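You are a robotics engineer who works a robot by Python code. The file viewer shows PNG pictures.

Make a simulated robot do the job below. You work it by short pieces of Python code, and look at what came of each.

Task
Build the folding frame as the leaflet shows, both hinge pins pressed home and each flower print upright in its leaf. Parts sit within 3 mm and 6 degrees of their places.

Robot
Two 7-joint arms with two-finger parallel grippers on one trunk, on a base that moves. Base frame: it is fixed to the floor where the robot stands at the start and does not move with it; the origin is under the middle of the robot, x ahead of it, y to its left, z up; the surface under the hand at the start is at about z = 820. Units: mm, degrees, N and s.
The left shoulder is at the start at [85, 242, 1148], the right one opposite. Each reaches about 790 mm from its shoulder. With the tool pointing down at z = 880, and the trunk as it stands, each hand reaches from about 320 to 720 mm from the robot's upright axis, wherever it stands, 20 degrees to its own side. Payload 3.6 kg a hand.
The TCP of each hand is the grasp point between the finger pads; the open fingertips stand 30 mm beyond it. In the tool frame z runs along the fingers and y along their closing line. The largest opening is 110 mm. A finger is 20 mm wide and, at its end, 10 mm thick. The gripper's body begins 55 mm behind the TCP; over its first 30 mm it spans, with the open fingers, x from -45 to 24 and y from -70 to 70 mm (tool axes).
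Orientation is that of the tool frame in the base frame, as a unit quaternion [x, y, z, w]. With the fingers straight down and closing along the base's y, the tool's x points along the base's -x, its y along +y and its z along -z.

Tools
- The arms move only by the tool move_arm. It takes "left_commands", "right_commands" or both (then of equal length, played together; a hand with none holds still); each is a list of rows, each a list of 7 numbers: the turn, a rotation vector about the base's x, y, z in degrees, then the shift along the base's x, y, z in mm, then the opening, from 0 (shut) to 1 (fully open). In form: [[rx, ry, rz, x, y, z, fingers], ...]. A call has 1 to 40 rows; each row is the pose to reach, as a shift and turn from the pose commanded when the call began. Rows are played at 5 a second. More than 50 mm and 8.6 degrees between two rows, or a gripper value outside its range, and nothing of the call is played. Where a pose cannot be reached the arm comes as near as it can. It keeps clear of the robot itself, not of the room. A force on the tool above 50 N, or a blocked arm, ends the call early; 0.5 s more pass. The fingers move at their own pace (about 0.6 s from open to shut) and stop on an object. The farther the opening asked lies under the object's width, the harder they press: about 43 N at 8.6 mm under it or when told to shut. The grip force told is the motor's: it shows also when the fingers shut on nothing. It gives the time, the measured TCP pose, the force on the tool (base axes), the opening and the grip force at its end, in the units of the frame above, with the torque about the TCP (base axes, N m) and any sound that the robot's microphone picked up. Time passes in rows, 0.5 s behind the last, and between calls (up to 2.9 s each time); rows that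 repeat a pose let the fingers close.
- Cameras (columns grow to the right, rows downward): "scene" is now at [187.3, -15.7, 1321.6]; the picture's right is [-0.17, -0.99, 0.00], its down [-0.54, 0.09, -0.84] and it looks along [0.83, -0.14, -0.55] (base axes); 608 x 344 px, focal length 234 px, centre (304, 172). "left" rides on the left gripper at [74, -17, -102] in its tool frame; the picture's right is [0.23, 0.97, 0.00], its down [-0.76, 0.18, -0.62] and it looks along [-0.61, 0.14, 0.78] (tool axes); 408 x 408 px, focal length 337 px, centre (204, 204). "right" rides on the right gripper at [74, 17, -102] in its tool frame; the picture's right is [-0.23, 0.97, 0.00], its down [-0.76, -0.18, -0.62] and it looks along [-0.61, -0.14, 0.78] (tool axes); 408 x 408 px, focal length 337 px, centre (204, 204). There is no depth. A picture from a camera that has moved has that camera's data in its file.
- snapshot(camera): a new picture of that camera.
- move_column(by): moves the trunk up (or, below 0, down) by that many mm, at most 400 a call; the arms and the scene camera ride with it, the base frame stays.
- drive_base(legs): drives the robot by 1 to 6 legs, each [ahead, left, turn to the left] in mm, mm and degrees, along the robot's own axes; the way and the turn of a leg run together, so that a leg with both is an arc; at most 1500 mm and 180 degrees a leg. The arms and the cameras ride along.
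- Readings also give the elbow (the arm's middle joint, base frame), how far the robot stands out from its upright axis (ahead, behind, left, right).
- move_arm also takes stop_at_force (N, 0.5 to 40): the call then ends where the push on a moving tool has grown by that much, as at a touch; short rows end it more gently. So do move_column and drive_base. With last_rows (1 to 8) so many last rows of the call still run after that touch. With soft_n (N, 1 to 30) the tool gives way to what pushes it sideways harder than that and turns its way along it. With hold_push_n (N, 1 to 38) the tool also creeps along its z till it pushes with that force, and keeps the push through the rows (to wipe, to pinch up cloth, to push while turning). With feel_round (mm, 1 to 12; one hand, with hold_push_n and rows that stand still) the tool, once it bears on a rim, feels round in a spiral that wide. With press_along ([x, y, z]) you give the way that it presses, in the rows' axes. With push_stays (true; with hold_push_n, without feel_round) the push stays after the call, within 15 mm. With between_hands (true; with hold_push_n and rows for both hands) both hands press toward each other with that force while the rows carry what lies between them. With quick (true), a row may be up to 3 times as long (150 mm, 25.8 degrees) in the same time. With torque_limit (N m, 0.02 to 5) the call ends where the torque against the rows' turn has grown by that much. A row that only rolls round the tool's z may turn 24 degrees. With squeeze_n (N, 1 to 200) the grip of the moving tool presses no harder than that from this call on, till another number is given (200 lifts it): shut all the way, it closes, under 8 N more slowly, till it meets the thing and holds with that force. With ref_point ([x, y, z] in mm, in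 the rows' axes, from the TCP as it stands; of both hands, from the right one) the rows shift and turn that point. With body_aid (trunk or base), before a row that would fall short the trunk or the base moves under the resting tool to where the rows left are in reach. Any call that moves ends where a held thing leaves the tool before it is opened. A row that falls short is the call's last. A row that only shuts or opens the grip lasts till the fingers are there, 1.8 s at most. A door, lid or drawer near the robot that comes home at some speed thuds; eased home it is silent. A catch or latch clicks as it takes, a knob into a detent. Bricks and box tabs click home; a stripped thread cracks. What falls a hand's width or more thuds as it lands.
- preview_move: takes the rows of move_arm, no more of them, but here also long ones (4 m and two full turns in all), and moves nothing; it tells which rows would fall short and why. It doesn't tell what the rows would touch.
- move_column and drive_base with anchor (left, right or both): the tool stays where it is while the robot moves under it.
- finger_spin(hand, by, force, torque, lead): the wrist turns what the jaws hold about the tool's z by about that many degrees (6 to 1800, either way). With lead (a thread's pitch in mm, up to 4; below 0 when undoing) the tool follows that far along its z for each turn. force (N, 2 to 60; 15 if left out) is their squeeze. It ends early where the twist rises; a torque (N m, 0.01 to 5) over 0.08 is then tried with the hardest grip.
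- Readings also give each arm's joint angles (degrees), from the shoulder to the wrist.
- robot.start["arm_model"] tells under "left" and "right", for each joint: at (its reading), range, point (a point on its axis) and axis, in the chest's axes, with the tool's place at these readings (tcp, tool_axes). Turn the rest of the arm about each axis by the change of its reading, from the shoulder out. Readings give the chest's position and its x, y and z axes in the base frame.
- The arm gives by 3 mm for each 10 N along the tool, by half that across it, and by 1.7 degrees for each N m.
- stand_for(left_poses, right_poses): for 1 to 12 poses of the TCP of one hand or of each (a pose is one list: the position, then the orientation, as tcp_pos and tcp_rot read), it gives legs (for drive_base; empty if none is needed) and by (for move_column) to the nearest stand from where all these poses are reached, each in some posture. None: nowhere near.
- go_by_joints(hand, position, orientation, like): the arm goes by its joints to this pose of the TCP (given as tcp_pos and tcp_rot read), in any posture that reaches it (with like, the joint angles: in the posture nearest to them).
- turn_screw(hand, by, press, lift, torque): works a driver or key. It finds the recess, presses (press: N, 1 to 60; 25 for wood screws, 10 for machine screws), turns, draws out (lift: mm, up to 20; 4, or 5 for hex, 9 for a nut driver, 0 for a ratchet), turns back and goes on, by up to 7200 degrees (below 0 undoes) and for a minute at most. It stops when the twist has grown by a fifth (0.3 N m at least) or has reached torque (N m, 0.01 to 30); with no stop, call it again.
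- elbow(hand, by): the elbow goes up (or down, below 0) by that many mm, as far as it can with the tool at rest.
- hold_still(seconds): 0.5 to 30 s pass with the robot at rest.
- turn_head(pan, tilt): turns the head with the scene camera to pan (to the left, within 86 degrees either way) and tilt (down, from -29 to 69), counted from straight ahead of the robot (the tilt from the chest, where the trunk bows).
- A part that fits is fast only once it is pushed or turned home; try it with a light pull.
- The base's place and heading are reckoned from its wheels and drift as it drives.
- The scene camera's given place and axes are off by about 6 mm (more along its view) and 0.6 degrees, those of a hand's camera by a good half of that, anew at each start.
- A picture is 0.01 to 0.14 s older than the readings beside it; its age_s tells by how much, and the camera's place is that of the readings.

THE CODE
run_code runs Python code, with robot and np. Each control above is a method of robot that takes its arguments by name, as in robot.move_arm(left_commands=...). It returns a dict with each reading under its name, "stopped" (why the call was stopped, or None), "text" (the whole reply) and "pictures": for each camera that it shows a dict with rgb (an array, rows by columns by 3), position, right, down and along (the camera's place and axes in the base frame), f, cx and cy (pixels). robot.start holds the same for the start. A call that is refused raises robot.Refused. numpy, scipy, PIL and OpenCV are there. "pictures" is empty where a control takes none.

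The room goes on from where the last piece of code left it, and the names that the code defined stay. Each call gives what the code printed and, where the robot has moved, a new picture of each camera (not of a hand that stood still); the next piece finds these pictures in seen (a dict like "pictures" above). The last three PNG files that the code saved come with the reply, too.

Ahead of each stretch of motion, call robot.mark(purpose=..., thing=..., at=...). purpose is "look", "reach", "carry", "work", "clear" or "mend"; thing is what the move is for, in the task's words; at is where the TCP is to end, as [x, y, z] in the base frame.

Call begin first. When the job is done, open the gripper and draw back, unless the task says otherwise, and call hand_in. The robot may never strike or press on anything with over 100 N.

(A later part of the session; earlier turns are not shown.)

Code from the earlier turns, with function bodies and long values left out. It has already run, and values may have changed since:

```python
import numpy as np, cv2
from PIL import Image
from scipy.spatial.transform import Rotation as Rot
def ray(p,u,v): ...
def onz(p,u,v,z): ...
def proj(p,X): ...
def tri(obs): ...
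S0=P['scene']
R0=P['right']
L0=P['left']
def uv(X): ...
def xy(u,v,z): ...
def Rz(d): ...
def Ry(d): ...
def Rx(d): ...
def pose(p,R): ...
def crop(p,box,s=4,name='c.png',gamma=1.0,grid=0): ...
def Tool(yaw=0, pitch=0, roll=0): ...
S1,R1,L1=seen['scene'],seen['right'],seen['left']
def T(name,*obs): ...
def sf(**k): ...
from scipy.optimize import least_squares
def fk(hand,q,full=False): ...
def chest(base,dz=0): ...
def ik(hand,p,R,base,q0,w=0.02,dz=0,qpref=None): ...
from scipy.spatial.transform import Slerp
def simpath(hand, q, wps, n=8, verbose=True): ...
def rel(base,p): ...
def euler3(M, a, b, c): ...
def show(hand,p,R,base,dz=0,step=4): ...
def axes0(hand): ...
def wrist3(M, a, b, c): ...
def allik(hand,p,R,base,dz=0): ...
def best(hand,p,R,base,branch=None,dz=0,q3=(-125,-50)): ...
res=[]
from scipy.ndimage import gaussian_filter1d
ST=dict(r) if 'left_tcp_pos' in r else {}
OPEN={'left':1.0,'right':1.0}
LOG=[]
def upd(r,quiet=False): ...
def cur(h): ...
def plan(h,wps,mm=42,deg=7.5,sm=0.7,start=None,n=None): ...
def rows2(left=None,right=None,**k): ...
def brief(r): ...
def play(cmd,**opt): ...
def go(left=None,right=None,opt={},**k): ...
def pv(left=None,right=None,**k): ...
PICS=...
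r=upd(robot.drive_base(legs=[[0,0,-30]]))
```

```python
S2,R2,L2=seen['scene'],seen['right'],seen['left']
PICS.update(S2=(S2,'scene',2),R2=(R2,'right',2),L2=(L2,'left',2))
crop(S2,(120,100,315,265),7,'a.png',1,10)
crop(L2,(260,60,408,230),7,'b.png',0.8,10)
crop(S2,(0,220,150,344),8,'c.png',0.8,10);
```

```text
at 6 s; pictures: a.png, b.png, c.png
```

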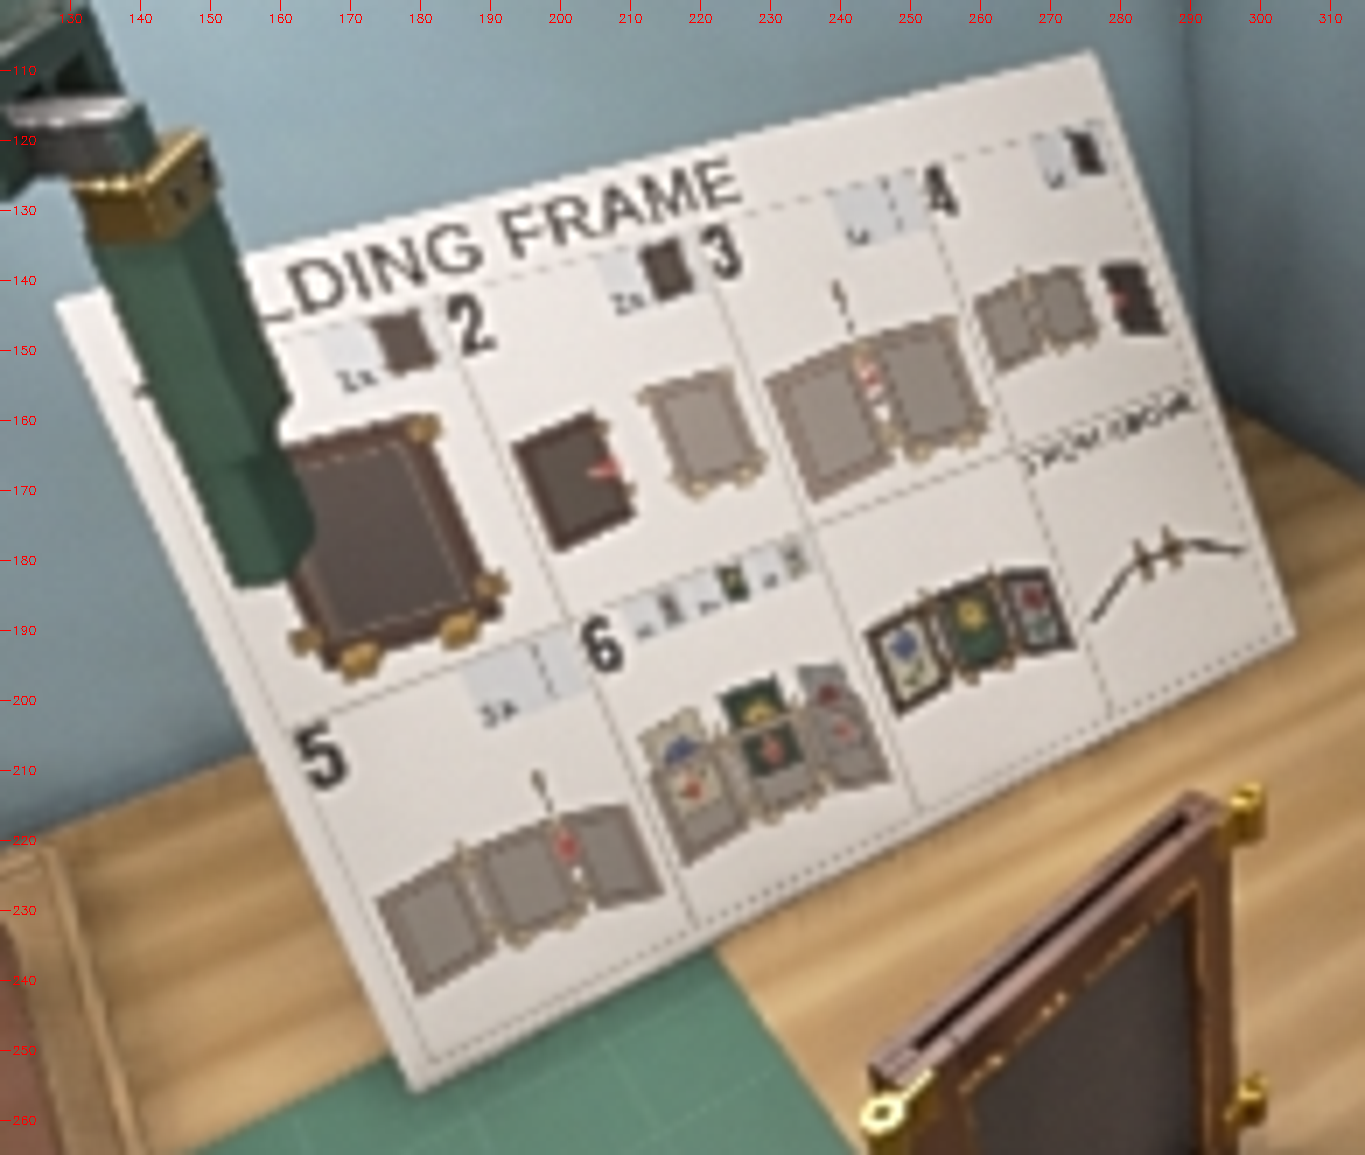

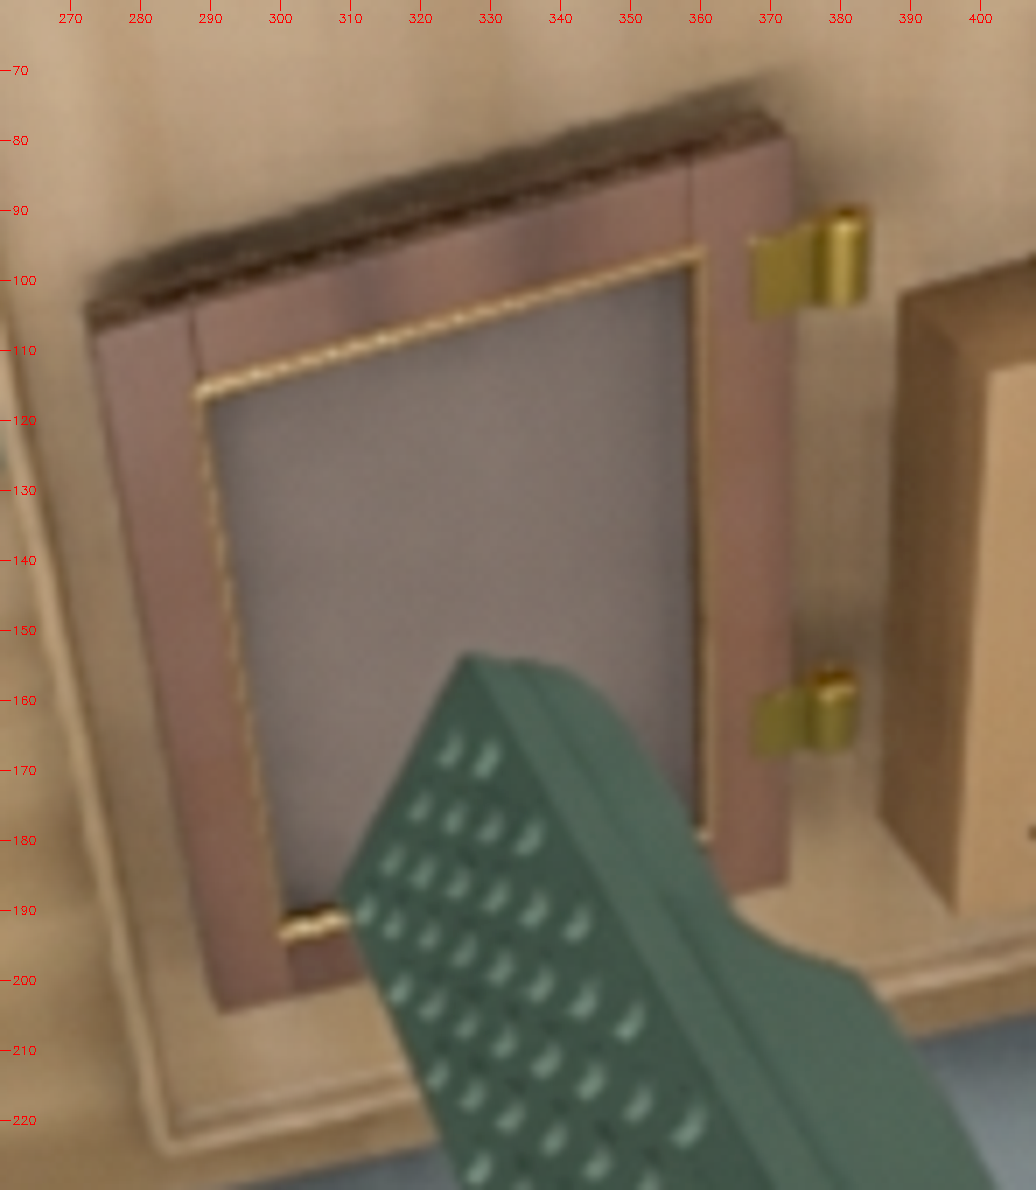

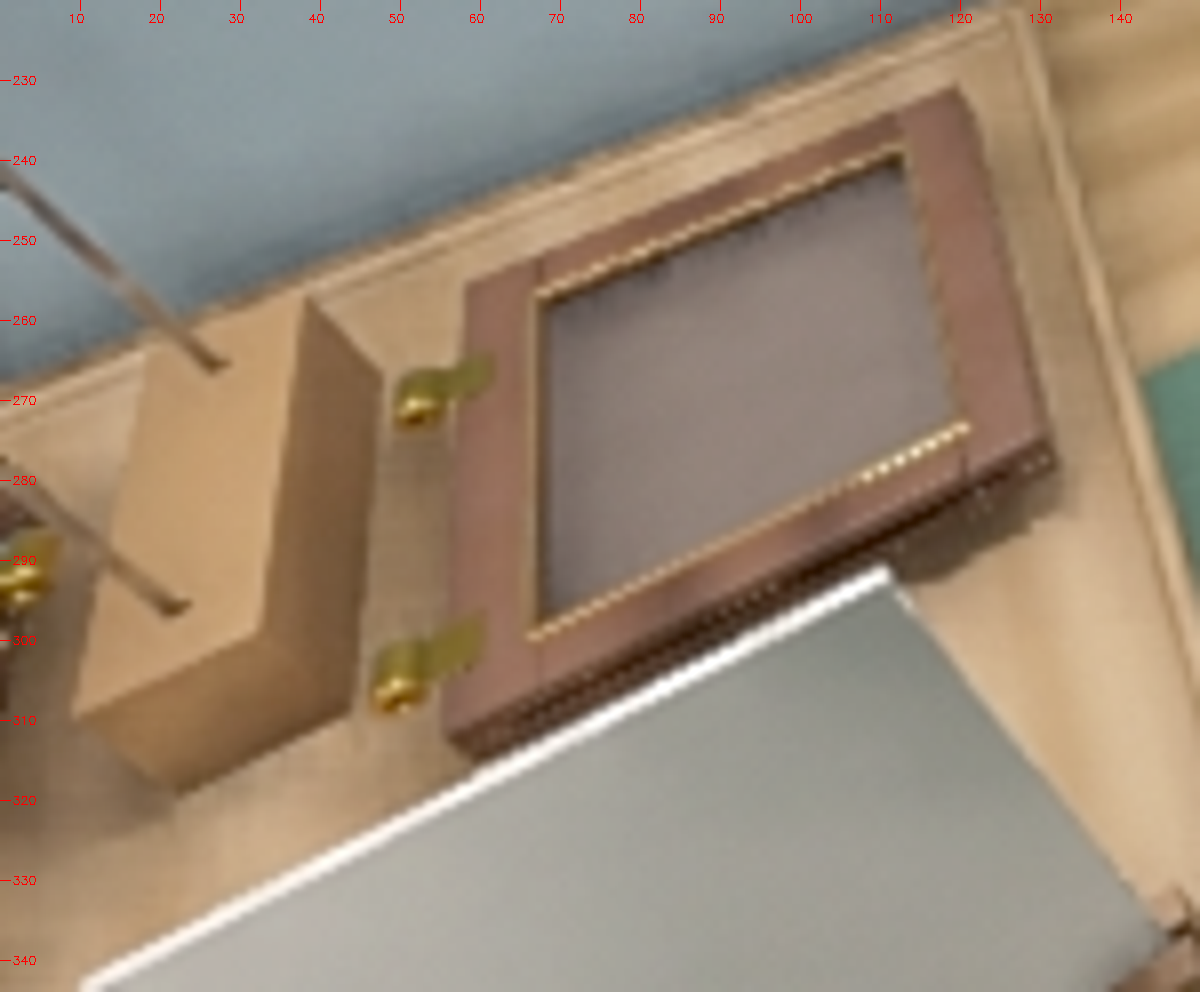

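```python
robot.mark(purpose="reach",thing="left leaf",at=xy(935,91,865).round().tolist())
r=go(left=[(xy(860,91,1110),Tool(-18),1.0),(xy(895,91,1000),Tool(-12.1),1.0)])
print(uv(cur('left')[0]))
```

```text
t 8.6 stopped None
  left [ 893.1  -98.  1000.6] [0.108, 0.994, -0.001, 0.002] F [-0.4 -0.3  0.1] T [-0.02, -0.01, -0.02] w 110.3 g 0.0 q [114, 48, -103, 80, 133, -107, 96]
  right [ 432.5 -429.9 1160.6] [0.364, 0.931, 0.0, -0.001] F [-0.3 -0.3 -0.6] T [0.02, 0.0, -0.01] w 110.2 g 0.0 q [136, 46, -100, 101, -106, 125, -168]
  >> left joints allow a turn about the tool's z of: [300.0, -90.0]
[ 893.8   91.4 1000.6]
at 9 s; pictures: scene, left
```

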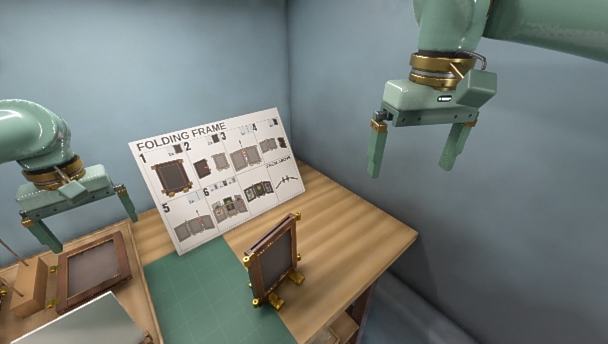

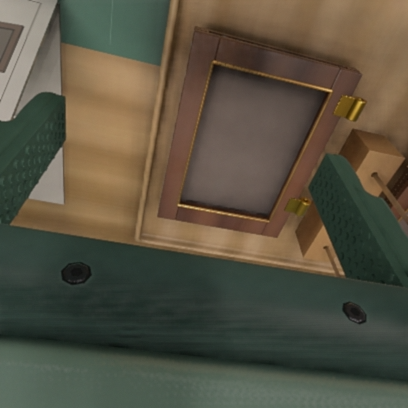

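```python
S3,L3=seen['scene'],seen['left']
PICS.update(S3=(S3,'scene',2),L3=(L3,'left',2))
crop(L3,(180,15,380,135),7,'a.png',0.75,10)
crop(L3,(145,165,345,260),7,'b.png',0.75,10)
crop(S3,(235,200,320,320),9,'c.png',0.8,10);
```

```text
at 9 s; pictures: a.png, b.png, c.png
```

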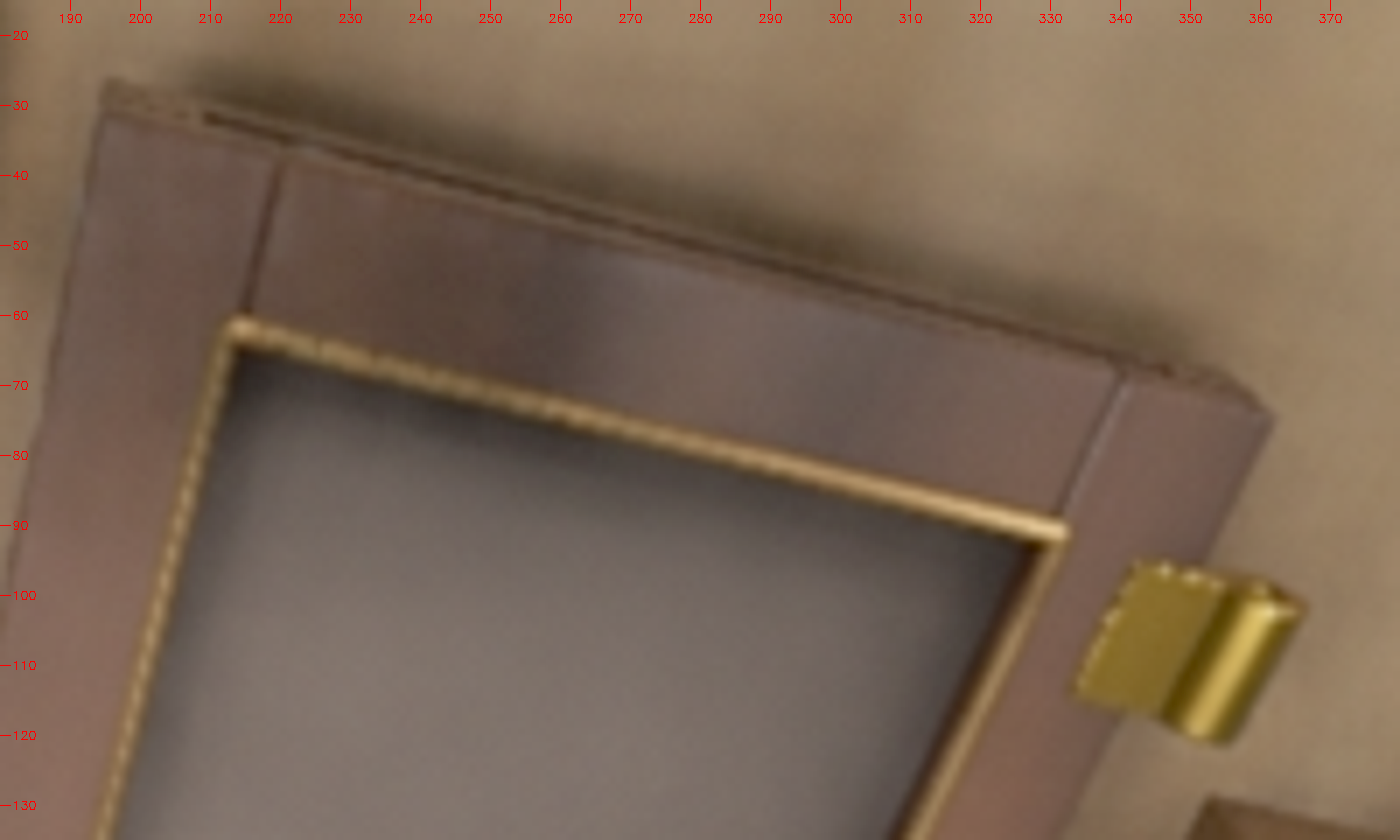

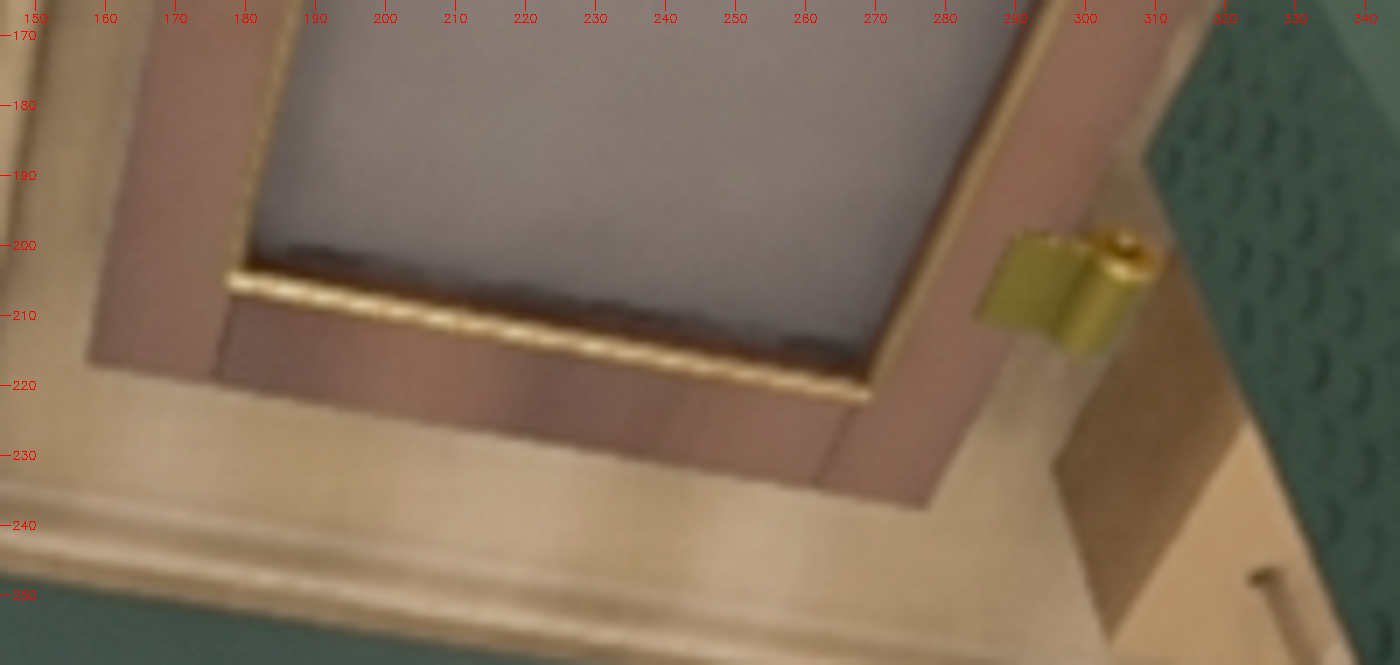

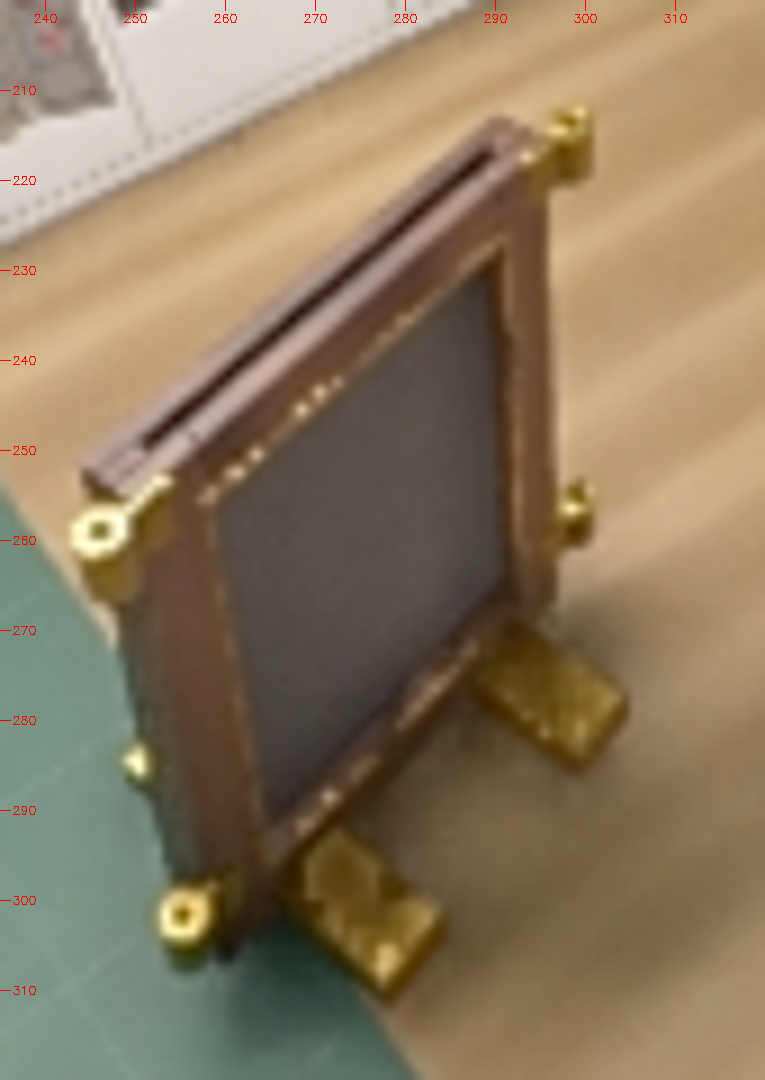

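```python
OBS={}
def add(pt,**o): OBS.setdefault(pt,{}).update(o)
add('A_no',L3=(194.5,31.5),L2=(273.3,107.3),S2=(130.7,274.3),S1=(274,229))
add('A_nh',L3=(361.7,74.3),L2=(373.3,79.7),S2=(55.5,311.3),S1=(227,234),L1=(113.5,131))
add('A_fo',L3=(157.5,216.8),L2=(291,204.5),S2=(120,230.8),S1=(271,191),L1=(27.5,210))
add('A_fh',L3=(277.6,237.6),L2=(372.7,186),S2=(58.2,255.7),S1=(232.3,195.2),L1=(106.5,222))
add('Aw_no',L3=(213.5,61.7),L2=(288.8,116.2),S2=(120.3,273.3))
add('Aw_nh',L3=(331.5,90.7),L2=(360,96),S2=(66.5,299.7),L1=(99.5,140.3))
add('Aw_fo',L3=(178.7,205),L2=(300.8,193.3),S2=(112.7,238.7),L1=(37.5,202.3))
add('Aw_fh',L3=(268.6,221.2),L2=(360.3,179.3),S2=(67,257.2),L1=(96,212.5))
add('p1b',L3=(375,174.5),S2=(21.7,296),S1=(211.7,215.5),L1=(139.6,184.3),S0=(150+712/7,110+375/7))
add('p2b',L3=(325.5,247.3),S2=(27,265.5),S1=(216.2,195.7),L1=(133.8,228.7),S0=(150+746/7,110+298/7))
add('kTL',R0=(237.3,206.7),S1=(385.8,259.5),S2=(246,258.8),S0=(362.9,187.6))
add('kTR',R0=(113,230.2),S1=(446.5,235.5),S2=(298,213.5),R1=(74,69),S0=(415,182.3))
add('kBL',R0=(229.2,144.7),S1=(373,302),S2=(255.2,301.6))
add('kBR',R0=(132.5,165.7),S1=(426,278),S2=(299,255.3),R2=(356,69))
add('tFR',S0=(557.5,278),S2=(418,233),R2=(104,148))
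add('lfBL',S0=(322,184),S1=(309,228.7),S2=(179,256),R1=(315,143.7),L2=(203,125))
add('lfBR',S0=(439,186.3),S1=(441,212),S2=(305,190.5))
add('lfTL',S0=(324,100),S1=(300,123),S2=(128,143))
add('B_fo',S1=(160,202),L1=(231.5,243),S0=(218.3,154))
add('B_fh',S1=(202.8,198.5),L1=(161.5,231.5),S0=(247,154.3))
add('B_nh',S1=(191.5,240),L1=(180.5,145))
add('B_no',S1=(138,245.5),L1=(263.5,161.5))
add('cM_L',S1=(143,255.5),L1=(214,60.5),S0=(150+413/7,110+395/7))
add('cM_R',S1=(206.7,247.3),L1=(82.5,28),S0=(150+674/7,110+399/7))
add('cR_L',S1=(217,246),L1=(58,21.5),S0=(150+718/7,110+401/7))
add('cR_R',S1=(275,238.2),S2=(110.7,291.7),S0=(150+980/7,110+408/7))
add('cL_L',S1=(64,266),L1=(352,94.5),S0=(150+112/7,110+390/7))
STANDS={0:(0,0),1:(248,48.6),2:(250,45.8)}
CAL={c:np.zeros(6) for c in('scene','left','right')}; SC={}; PT={}; PN={}
def camfix(p,cal,sc=None,org=(0,0),pn=None):
    M=np.c_[p['right'],p['down'],p['along']]; pos=np.array(p['position'],float)
    if pn is not None: cal=cal+pn
    pos=pos+M@cal[:3]; M=M@Rot.from_rotvec(np.radians(cal[3:])).as_matrix()
    if sc is not None:
        c,s=np.cos(np.radians(sc[2])),np.sin(np.radians(sc[2])); Rr=np.array([[c,-s,0],[s,c,0],[0,0,1]]); o=np.array([org[0],org[1],0])
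        pos=Rr@(pos-o)+o+[sc[0],sc[1],0]; M=Rr@M
    return dict(p,position=pos,right=M[:,0],down=M[:,1],along=M[:,2])
def tostand(X,s):
    sc=SC.get(s,np.zeros(3)); o=np.array([*STANDS[s],0]); return Rz(-sc[2]).apply(np.array(X)-o-[sc[0],sc[1],0])+o
def toworld(X,s):
    sc=SC.get(s,np.zeros(3)); o=np.array([*STANDS[s],0]); return Rz(sc[2]).apply(np.array(X)-o)+o+[sc[0],sc[1],0]
CONS=[]
def BA(show=True):
    names=[n for n in OBS]; pics=sorted({k for o in OBS.values() for k in o}); stands=sorted({PICS[k][2] for k in pics}); cams=list(CAL)
    for n in names:
        if n not in PT: PT[n]=tri([(PICS[k][0],*uv_) for k,uv_ in OBS[n].items()])[0]
    x0=np.r_[np.concatenate([CAL[c] for c in cams]),np.concatenate([SC.get(s,np.zeros(3)) for s in stands]),np.concatenate([PN.get(k,np.zeros(6)) for k in pics]),np.concatenate([PT[n] for n in names])]
    a=18;b=a+3*len(stands);c_=b+6*len(pics)
    idx={k:[i for i,n in enumerate(names) if k in OBS[n]] for k in pics}; uvs={k:np.array([OBS[names[i]][k] for i in idx[k]]) for k in pics}
    def f(x,det=False):
        cal=x[:a].reshape(3,6); sc=x[a:b].reshape(-1,3); pn=x[b:c_].reshape(-1,6); X=x[c_:].reshape(-1,3); out=[];D={}
        for j,k in enumerate(pics):
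            p,cam,s=PICS[k]; q=camfix(p,cal[cams.index(cam)],sc[stands.index(s)],STANDS[s],pn[j])
            e=proj(q,X[idx[k]])-uvs[k]; D[k]=e; e=e/0.45; out.append((e/(1+(e/2.5)**2)**0.25).ravel())
        if det: return D
        out.append((cal/np.array([[4,4,6,.45,.45,.45],[2.2,2.2,3.3,.27,.27,.27],[2.2,2.2,3.3,.27,.27,.27]])).ravel())
        out.append((sc[0]/0.01)); out.append((np.diff(sc,axis=0)/[8,8,1.0]).ravel())
        out.append((pn/[.45,.45,.45,.1,.1,.1]).ravel())
        d=dict(zip(names,X)); out.append(np.concatenate([np.atleast_1d(g(d)) for g in CONS]) if CONS else [])
        return np.concatenate(out)
    s=least_squares(f,x0,x_scale='jac',max_nfev=25); x=s.x
    for i,c in enumerate(cams): CAL[c]=x[6*i:6*i+6]
    for i,t in enumerate(stands): SC[t]=x[a+3*i:a+3*i+3]
    for i,k in enumerate(pics): PN[k]=x[b+6*i:b+6*i+6]
    for i,n in enumerate(names): PT[n]=x[c_+3*i:c_+3*i+3]
    sd=np.sqrt(np.diag(np.linalg.pinv(s.jac.T@s.jac)))
    if show:
        print('cost',round(2*s.cost,1),'dof',len(s.fun)-len(x))
        for i,c in enumerate(cams): print(c,CAL[c].round(2).tolist(),'+-',sd[6*i:6*i+6].round(2).tolist())
        print({t:SC[t].round(2).tolist() for t in stands})
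        for k,e in f(x,True).items():
            for i,ee in zip(idx[k],e):
                if np.linalg.norm(ee)>1.2: print('  big',k,names[i],ee)
def pic(k,world=False):
    p,cam,s=PICS[k]
    return camfix(p,CAL[cam],SC.get(s,np.zeros(3)) if world else None,STANDS[s],PN.get(k))
CONS+= [lambda d:(np.array([d[n][2] for n in('A_nh','A_fo','A_fh','B_no','B_nh','B_fo','B_fh')])-d['A_no'][2])/0.3,
        lambda d:(np.array([d[n][2] for n in('Aw_nh','Aw_fo','Aw_fh')])-d['Aw_no'][2])/0.3,
        lambda d:np.r_[(d['kTL']-d['kBL'])[:2],(d['kTR']-d['kBR'])[:2],d['kTL'][2]-d['kTR'][2],d['kBL'][2]-d['kBR'][2],d['p1b'][2]-d['p2b'][2]]/0.2,
        lambda d:np.array([d['lfBL'][2]-d['tFR'][2],d['lfBR'][2]-d['tFR'][2]])/1.0]
BA()
for n in PT: print(n,tostand(PT[n],2),uv(tostand(PT[n],2)))
```

```text
cost 76.7 dof 136
scene [-0.46, -2.41, -3.97, 0.27, 0.02, -0.05] +- [1.77, 1.88, 1.94, 0.13, 0.16, 0.13]
left [0.71, 1.06, 3.74, -0.11, 0.51, 0.01] +- [1.5, 1.52, 2.03, 0.16, 0.15, 0.17]
right [-1.25, -0.3, 0.2, 0.21, -0.13, 0.33] +- [1.83, 1.73, 2.25, 0.19, 0.17, 0.17]
{0: [0.0, 0.0, 0.0], 1: [-0.87, -1.49, 0.19], 2: [-0.38, 0.04, 0.36]}
  big S1 B_nh [-1.6 -0.4]
A_no [ 870.3 -102.3  853.5] [872.4  82.4 853.5]
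A_nh [896.5  18.4 853.5] [872.7 205.9 853.5]
A_fo [1034.5 -138.2  853.5] [1040.5   81.7  853.5]
A_fh [1060.8  -17.   853.5] [1040.8  205.7  853.5]
Aw_no [889.  -89.  855.7] [887.9  99.3 855.7]
Aw_nh [908.   -1.3 855.8] [888.1 189.1 855.8]
Aw_fo [1017.7 -116.9  855.7] [1019.6   99.   855.7]
Aw_fh [1037.1  -29.9  855.7] [1020.3  188.2  855.7]
p1b [973.7  48.8 866.8] [941.8 251.8 866.8]
p2b [1061.6   29.4  866.8] [1031.9  251.3  866.8]
kTL [ 606.1 -230.   988.8] [640.8 -97.8 988.8]
kTR [ 605.7 -369.1  988.8] [ 669.6 -233.9  988.8]
kBL [ 606.1 -230.   854.6] [640.8 -97.8 854.6]
kBR [ 605.7 -369.1  854.6] [ 669.6 -234.   854.6]
tFR [ 401.6 -649.2  825.7] [ 528.7 -550.6  825.7]
lfBL [ 858.  -199.3  825.9] [880.7 -15.  825.9]
lfBR [ 770.2 -609.7  825.7] [ 880.9 -434.7  825.7]
lfTL [1003.8 -231.2 1086.3] [1030.   -15.6 1086.3]
B_fo [1107.1  193.1  853.5] [1042.   420.9  853.5]
B_fh [1080.2   72.1  853.5] [1041.1  297.   853.5]
B_nh [915.3 108.5 853.4] [872.2 297.9 853.4]
B_no [941.1 227.9 853.5] [872.5 420.2 853.5]
cM_L [763.8 146.2 993.2] [716.1 303.  993.2]
cM_R [742.4  47.  992.4] [716.1 201.6 992.4]
cR_L [738.3  30.  992.6] [715.6 184.1 992.6]
cR_R [716.4 -69.4 992.9] [715.   82.3 992.9]
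cL_L [790.2 263.6 991.5] [717.4 423.4 991.5]
at 9 s; pictures: none, as the robot has not moved
```

```python
robot.mark(purpose="reach",thing="left leaf",at=xy(945,91,875).round().tolist())
r=go(left=[(xy(945,91,935),Tool(-12.3),0.35),(xy(945,91,892),None,0.35,25)])
print(uv(cur('left')[0]))
```

```text
t 10.4 stopped None
  left [ 944.4 -109.5  892. ] [0.105, 0.995, -0.001, -0.003] F [-0.4 -0.2 -0.9] T [-0.04, 0.01, 0.02] w 38.9 g 0.1 q [98, 41, -100, 60, 123, -95, 79]
  right [ 432.4 -429.9 1160.6] [0.364, 0.931, 0.0, -0.001] F [-1.  -0.2  0.1] T [0.01, -0.04, -0.02] w 110.2 g 0.0 q [136, 46, -100, 101, -106, 125, -168]
  >> left joints allow a turn about the tool's z of: [260.0, -100.0]
[946.4  90.9 892. ]
at 10 s; pictures: scene, left
```

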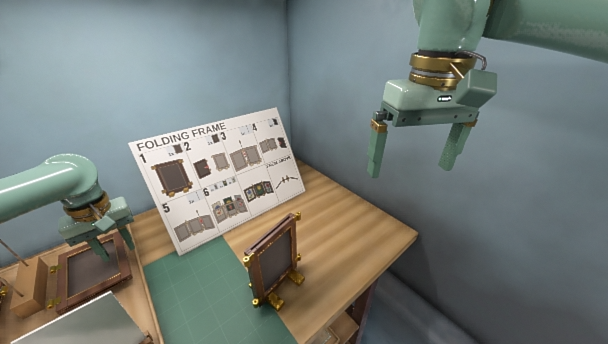

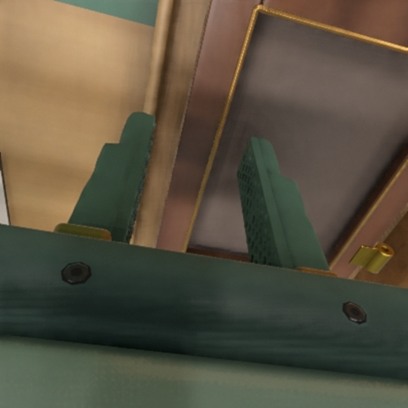

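```python
L4=seen['left']; PICS['L4']=(L4,'left',2); TCP={'L4':cur('left')}
def over(k,pts,box,s,name,gamma=0.8,lines=[],grid=10):
    p=pic(k); im=crop(p,box,s,name,gamma,grid)
    f=lambda X:tuple(int(round(16*c)) for c in (proj(p,X)-box[:2])*s)
    for X in pts: cv2.circle(im,f(X),3*16,(0,255,255),1,cv2.LINE_AA,4)
    for L in lines:
        for a_,b_ in zip(L[:-1],L[1:]): cv2.line(im,f(a_),f(b_),(0,255,255),1,cv2.LINE_AA,4)
    Image.fromarray(im).save(name)
p,R=cur('left'); tl=lambda *v:p+R.apply(v)
w=ST['left_gripper_width']/2
W=lambda n:tostand(PT[n],2)
over('L4',[W('Aw_no'),W('Aw_fo')]+[tl(x,y,30) for x in(-10,10) for y in (-w,w)],(100,0,408,290),4,'a.png',lines=[[W('A_no'),W('A_fo'),W('A_fh'),W('A_nh')]],grid=20)
```

```text
at 10 s; pictures: a.png
```

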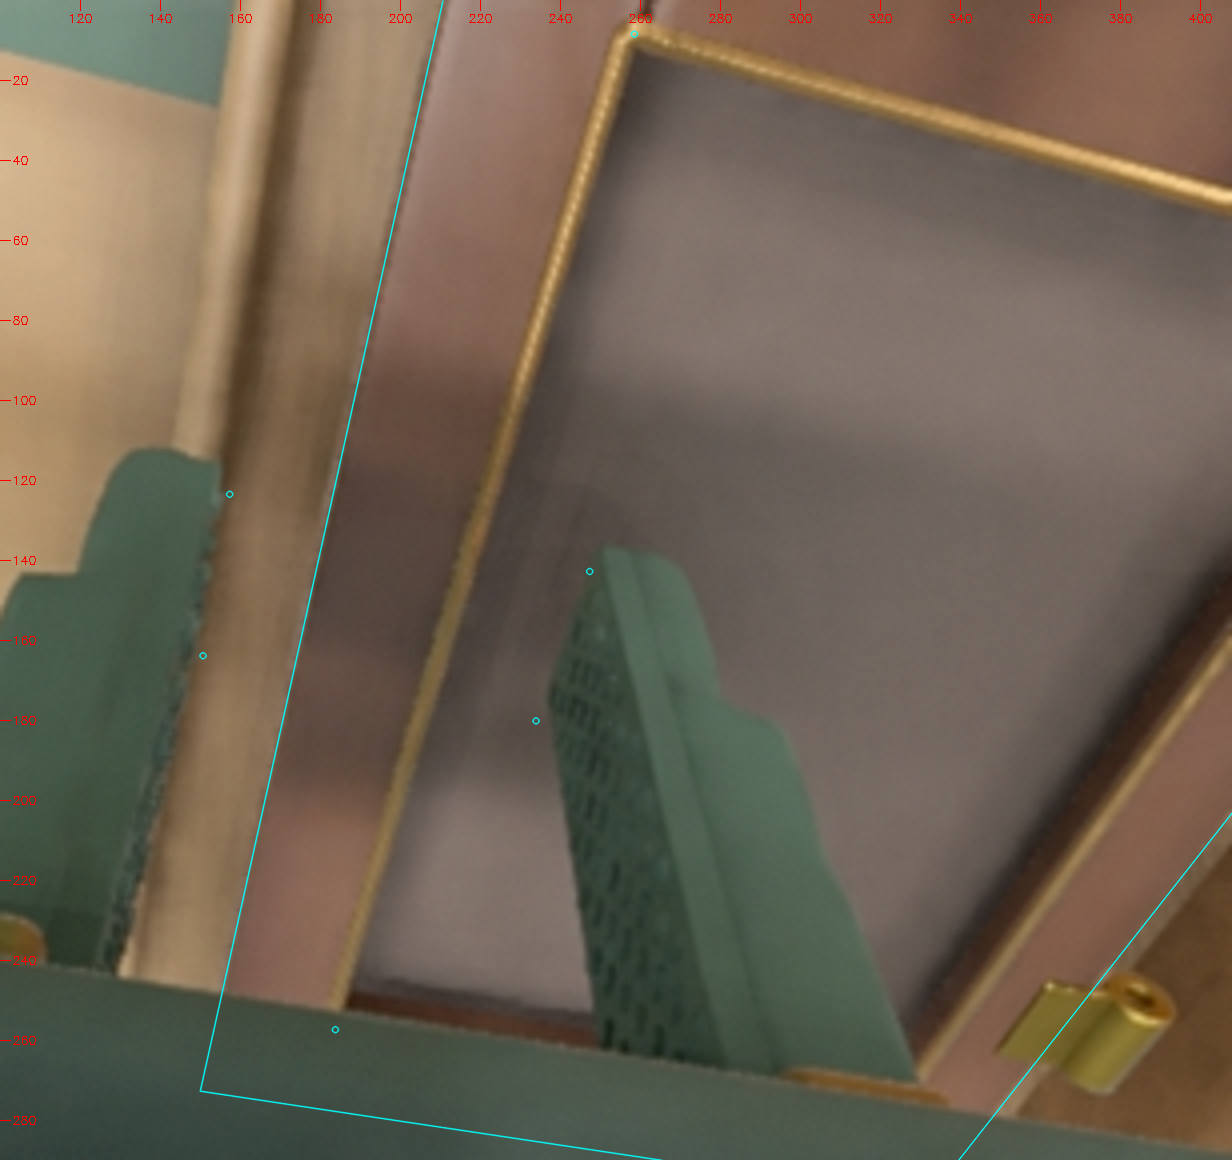

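```python
def step(h,d,n=1,op=None,rv=(0,0,0),hold=0,**opt):
    op=OPEN[h] if op is None else op
    rows=[[float(x) for x in np.r_[np.array(rv)*(i+1)/n,np.array(d)*(i+1)/n,op]] for i in range(n)]
    rows+=[rows[-1]]*hold
    return play({h+'_commands':rows},**opt)
r=step('left',[0,0,-22],n=8,stop_at_force=3)
```

```text
t 12.8 stopped stopped in row 8 (left hand): the force on the tool changed by as much as was asked; the commanded pose now lies on the row's line, as far along as the tool got
  left [ 944.4 -109.3  874.9] [0.105, 0.995, -0.001, -0.003] F [0.  0.  1.2] T [-0.01, -0.02, -0.03] w 38.9 g 0.0 q [96, 40, -100, 59, 121, -93, 78]
  right [ 432.2 -429.9 1160.7] [0.364, 0.931, 0.0, -0.001] F [0.3 0.4 0. ] T [0.03, 0.02, 0.04] w 110.2 g 0.1 q [136, 46, -100, 101, -106, 125, -168]
  >> left joints allow a turn about the tool's z of: [250.0, -100.0]
  >> stopped in row 8 (left hand): the force on the tool changed by as much as was asked; the commanded pose now lies on the row's line, as far along as the tool got
at 13 s; pictures: scene, left
```

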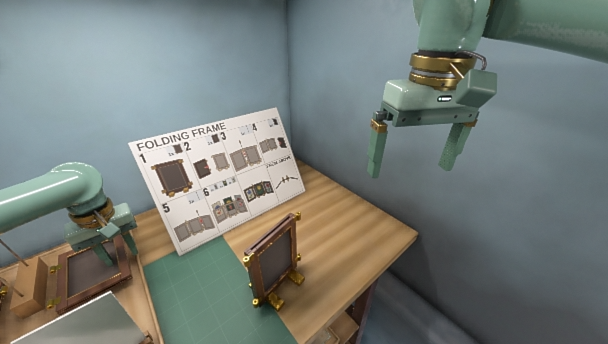

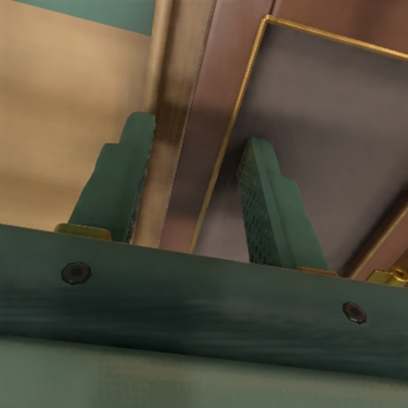

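```python
L5=seen['left']; PICS['L5']=(L5,'left',2); TCP['L5']=cur('left')
r=step('left',[0,0,0.4],n=1,op=0.0,hold=2)
```

```text
t 13.8 stopped None
  left [ 943.3 -110.3  873.8] [0.105, 0.995, -0.001, -0.003] F [ 0.6 -0.4  2.9] T [-0.03, -0.01, 0.0] w 17.0 g 43.1 q [96, 40, -100, 59, 121, -93, 78]
  right [ 432.3 -430.  1160.5] [0.364, 0.931, 0.0, -0.001] F [-0.5 -0.3  0.7] T [-0.03, 0.0, 0.0] w 110.2 g 0.1 q [136, 46, -100, 101, -106, 125, -168]
  >> left joints allow a turn about the tool's z of: [250.0, -100.0]
at 14 s; pictures: scene, left
```

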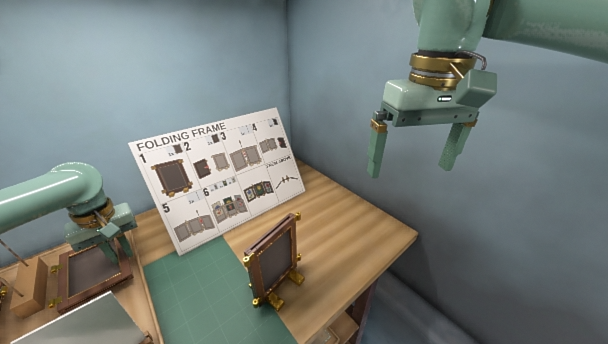

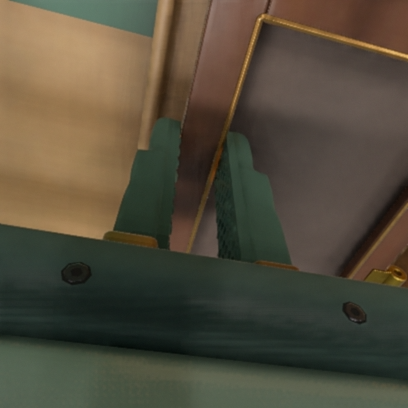

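```python
L6=seen['left']; PICS['L6']=(L6,'left',2); TCP['L6']=cur('left')
robot.mark(purpose="carry",thing="left leaf",at=[525,-110,918])
p,R=cur('left')
r=go(left=[(p+[0,0,12],None,None,8),(p+[0,0,50],None,None,25)])
L7=r['pictures']['left']; PICS['L7']=(L7,'left',2); TCP['L7']=cur('left')
Image.fromarray(np.hstack([L6['rgb'],L7['rgb'],(L6['rgb']//2+L7['rgb']//2)])).save('a.png')
```

```text
t 15.4 stopped None
  left [ 943.6 -110.1  924.3] [0.104, 0.995, -0.001, -0.004] F [ 1.1 -0.1 -1.5] T [-0.03, 0.04, -0.04] w 17.0 g 43.2 q [101, 41, -99, 62, 125, -100, 81]
  right [ 432.7 -430.  1160.5] [0.364, 0.931, 0.0, -0.001] F [-0.1  0.1 -0.2] T [0.0, 0.01, 0.0] w 110.2 g 0.1 q [136, 46, -100, 101, -106, 125, -168]
  >> left joints allow a turn about the tool's z of: [260.0, -110.0]
Traceback (most recent call last):
  File "code28", line 6, in <module>
    L7=r['pictures']['left']; PICS['L7']=(L7,'left',2); TCP['L7']=cur('left')
       ~~~~~~~~~~~~~^^^^^^^^
KeyError: 'left'
at 15 s; pictures: scene, left
```

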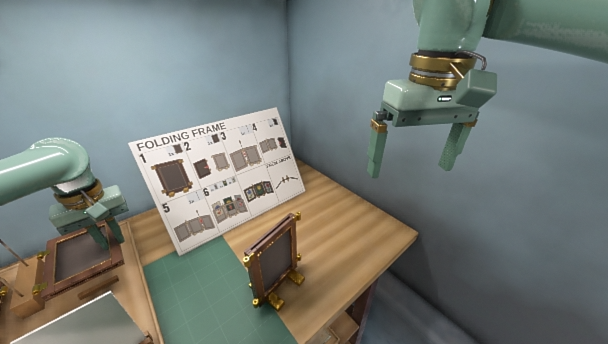

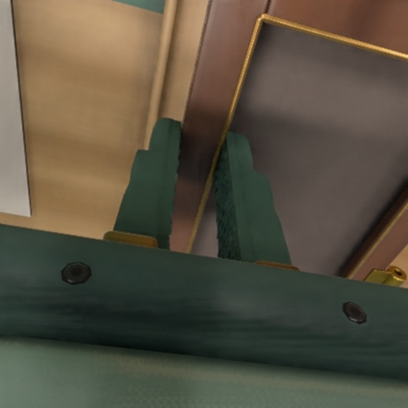

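```python
L7=seen['left']; PICS['L7']=(L7,'left',2); TCP['L7']=cur('left')
def base(): return tuple(ST['robot x, y, heading'])
b=base(); h=b[2]
def track(hand,wps,b=None,q=None,n=5,pr=True,start=None):
    b=b or base(); q=np.array(ST[hand+'_joint angles'] if q is None else q,float); W_=[start or cur(hand)]+[w[:2] for w in wps]; out=[]
    for (p0,Ra),(p1,Rb) in zip(W_[:-1],W_[1:]):
        sl=Slerp([0,1],Rot.concatenate([Ra,Rb])); jump=0;mm=99
        for t in np.linspace(0,1,n+1)[1:]:
            a=allik(hand,np.array(p0)*(1-t)+np.array(p1)*t,sl(t),b)
            if a is None or not len(a[0]): print('   lost'); return
            Q,m,el=a; i=np.argmin(np.linalg.norm(Q-q,axis=1)+np.maximum(0,25-m)*1.0); jump=max(jump,abs(Q[i]-q).max()); q=Q[i]; mm=min(mm,m[i])
        if pr: print('   q',q.round(0),'jump',round(jump),'margin',round(mm),'el',el[i].round(0))
    return q
p,R=cur('left')
for sg in (1,-1):
    wps=[(p+[-10,0,150],R),(rel(b,[600,230,1130]),Tool(h+30,25,sg*45)),(rel(b,[600,200,1140]),Tool(h+25,65,sg*120)),(rel(b,[590,170,1140]),Tool(h+15,90,sg*179.9))]
    print(sg); track('left',wps); pv(left=wps)
```

```text
1
   q [ 119.   39. -104.   60.  144. -119.   90.] jump 4 margin 20 el [ 777.  129. 1227.]
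   q [ 121.   35.  -93.   87.  122. -118.   74.] jump 7 margin 25 el [ 768.  110. 1245.]
   q [ 115.   36.  -94.  112.   81. -124.   18.] jump 16 margin 32 el [ 776.  105. 1214.]
   q [ 125.   31. -120.  122.   55. -120.  -25.] jump 10 margin 22 el [ 761.   92. 1253.]
{'left_commands': 34} left hand would fall short: row 31, 32, 33, 34 (row 31: joint 3, 7 at its end (1 is at the shoulder); short by 3.0 mm and 90.0 degrees; another posture of the arm reaches the last pose; with body_aid the robot looks for a place from which the rows are in reach)
-1
   q [ 119.   39. -104.   60.  144. -119.   90.] jump 4 margin 20 el [ 777.  129. 1227.]
   q [ 137.   32. -117.   87.  126.  -98.  155.] jump 14 margin 17 el [ 743.  115. 1304.]
   q [  56.  -19.   -8.  112.   -4. -117.  168.] jump 126 margin 2 el [574. -65. 962.]
   q [  85.   35.  -75.  122.   33. -122.  -60.] jump 268 margin 22 el [ 776.  104. 1086.]
{'left_commands': 33} left hand would fall short: row 16, 17, 18, 19, 20, 21, 22, 23, 24, 25, 26, 27, 28, 29, 30, 31, 32, 33 (row 16: joint 3, 7 at its end (1 is at the shoulder); short by 1.0 mm and 3.0 degrees; another posture of the arm reaches the last pose; with body_aid the robot looks for a place from which the rows are in reach)
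at 15 s; pictures: scene
```

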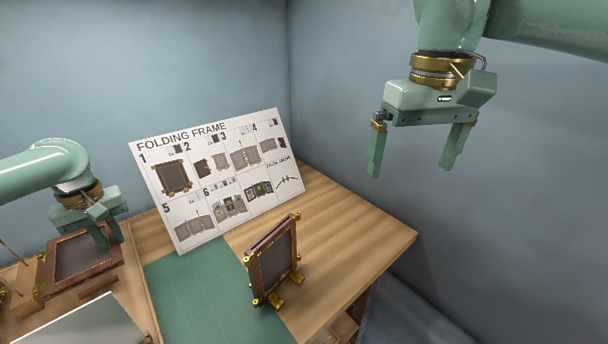

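```python
_plan=plan
def plan(*a,**k):
    rows=_plan(*a,**k); prev=np.zeros(3)
    for r_ in rows:
        v=np.array(r_[:3]); n_=np.linalg.norm(v)
        if n_>90:
            v2=v-360*v/n_
            if np.linalg.norm(v2-prev)<np.linalg.norm(v-prev): v=v2
        r_[:3]=[float(x) for x in v]; prev=v
    return rows
wps=[(p+[-10,0,150],R),(rel(b,[610,240,1125]),Tool(h+30,25,45)),(rel(b,[620,210,1130]),Tool(h+22,65,120)),(rel(b,[620,170,1130]),Tool(h+10,90,179.9))]
track('left',wps); pv(left=wps)
print(np.array(plan('left',wps))[-8:])
# swept outline of the wing
pg,Rg=TCP['L6']
WING=Rg.inv().apply(np.array([xy(u,v,z) for u in(872,1041) for v in(81,221) for z in(838,860)])-pg)
for r_ in plan('left',wps)[::3]:
    X=np.array([uv(x) for x in (Rot.from_rotvec(np.radians(r_[:3]))*R).apply(WING)+p+r_[3:6]]); print(X.min(0),X.max(0))
```

```text
q [ 119.   39. -104.   60.  144. -119.   90.] jump 4 margin 20 el [ 777.  129. 1227.]
   q [ 121.   36.  -94.   85.  120. -116.   71.] jump 6 margin 25 el [ 769.  111. 1243.]
   q [ 115.   38.  -96.  110.   74. -113.   10.] jump 17 margin 34 el [ 778.  116. 1211.]
   q [ 124.   32. -122.  117.   43. -105.  -32.] jump 9 margin 25 el [ 765.   97. 1247.]
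{'left_commands': 35} every row is in reach
[[  81.6  -57.9 -124.8 -105.9 -120.9  205.7    0. ]
 [  89.5  -57.5 -127.7 -108.9 -124.1  205.7    0. ]
 [  97.6  -56.9 -130.3 -111.8 -127.3  205.7    0. ]
 [ 105.8  -56.1 -132.6 -114.7 -130.5  205.7    0. ]
 [ 114.   -55.  -134.6 -117.6 -133.6  205.7    0. ]
 [ 122.   -53.8 -136.1 -120.3 -136.5  205.7    0. ]
 [ 126.7  -52.9 -136.9 -121.9 -138.2  205.7    0. ]
 [ 127.8  -52.7 -137.1 -122.3 -138.6  205.7    0. ]]
[871.6  81.  893.2] [1040.9  221.4  915.6]
[865.3  79.5 992.5] [1034.3  219.6 1014.7]
[ 849.9   34.7 1044.1] [1045.3  207.6 1091.7]
[ 838.5  -33.9 1055.9] [1051.9  174.4 1143.8]
[ 840.9  -86.5 1069.2] [1041.8  133.3 1188.9]
[ 860.3 -107.4 1081.1] [1025.9   99.8 1210.2]
[ 880.9 -118.1 1095.1] [ 994.2   51.8 1219.6]
[ 864.5 -165.7 1078.2] [ 985.4   40.9 1247.6]
[ 851.9 -198.5 1059.5] [ 962.2   21.8 1262.4]
[ 851.4 -216.1 1041.4] [ 923.5   -5.4 1259.3]
[ 829.6 -217.3 1032.9] [ 909.5  -38.  1236.3]
[ 821.5 -207.  1034. ] [ 893.2  -66.2 1205.3]
at 15 s; pictures: scene
```

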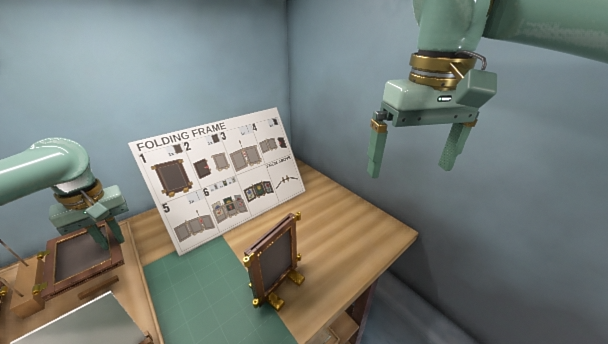

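```python
wps=[(p+[-5,0,130],R),(rel(b,[570,235,1110]),Tool(h+22,0,0))]
track('left',wps)
r=go(left=wps)
robot.mark(purpose="reach",thing="hinge pin",at=xy(942,252,1012).round().tolist())
r=upd(robot.drive_base(legs=[[0,0,70]]),True); brief(r); print(base())
```

```text
q [ 117.   40. -103.   60.  141. -116.   88.] jump 4 margin 23 el [ 779.  129. 1217.]
   q [ 122.   35.  -97.   76.  149. -124.  106.] jump 5 margin 15 el [ 769.  111. 1244.]
t 18.4 stopped None
  left [ 829.2 -165.8 1108. ] [0.179, 0.984, 0.003, 0.002] F [ 0.2  0.5 -1.4] T [-0.06, 0.06, -0.03] w 17.0 g 42.7 q [124, 35, -100, 76, 149, -122, 104]
  right [ 432.5 -430.  1160.6] [0.364, 0.931, 0.0, -0.001] F [-0.1  0.6  0.3] T [-0.02, 0.04, -0.01] w 110.2 g 0.0 q [136, 46, -100, 101, -106, 125, -168]
  >> left joints allow a turn about the tool's z of: [310.0, -90.0]
t 21.7 stopped None
  left [ 632.9  531.7 1106.9] [-0.431, 0.902, 0.003, 0.002] F [ 0.2 -0.4 -1.5] T [-0.03, -0.06, 0.03] w 17.0 g 43.5 q [124, 35, -100, 76, 149, -122, 104]
  right [ 761.5   71.1 1160.1] [-0.25, 0.968, -0.001, -0.001] F [-0.1  0.2 -0.2] T [0.0, -0.02, 0.02] w 110.2 g 0.1 q [136, 46, -100, 101, -106, 126, -168]
(248.2, 51.7, 28.9)
at 22 s; pictures: scene, right, left
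```

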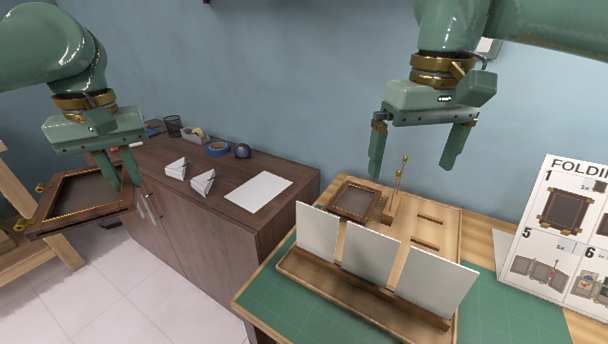

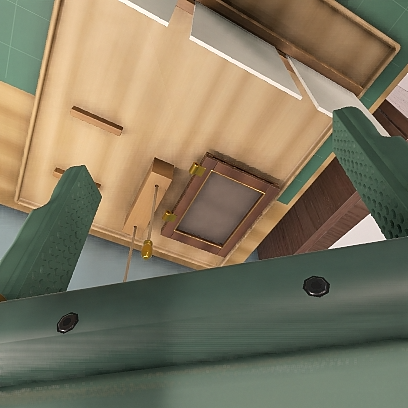

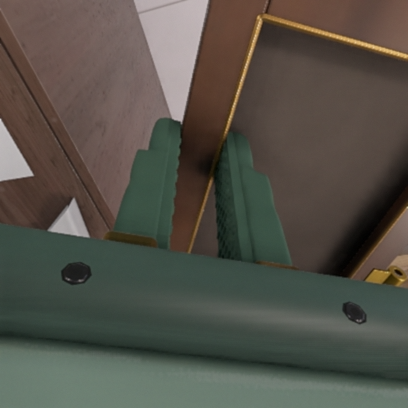

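```python
STANDS[3]=base()[:2]; SC[3]=SC[2].copy()
S4,R3=seen['scene'],seen['right']; PICS.update(S4=(S4,'scene',3),R3=(R3,'right',3)); TCP['R3']=cur('right')
crop(R3,(115,140,295,285),7,'a.png',0.9,10)
crop(S4,(285,145,490,300),6,'b.png',0.9,10)
crop(R3,(110,0,408,130),4,'c.png',0.9,20);
```

```text
at 22 s; pictures: a.png, b.png, c.png
```

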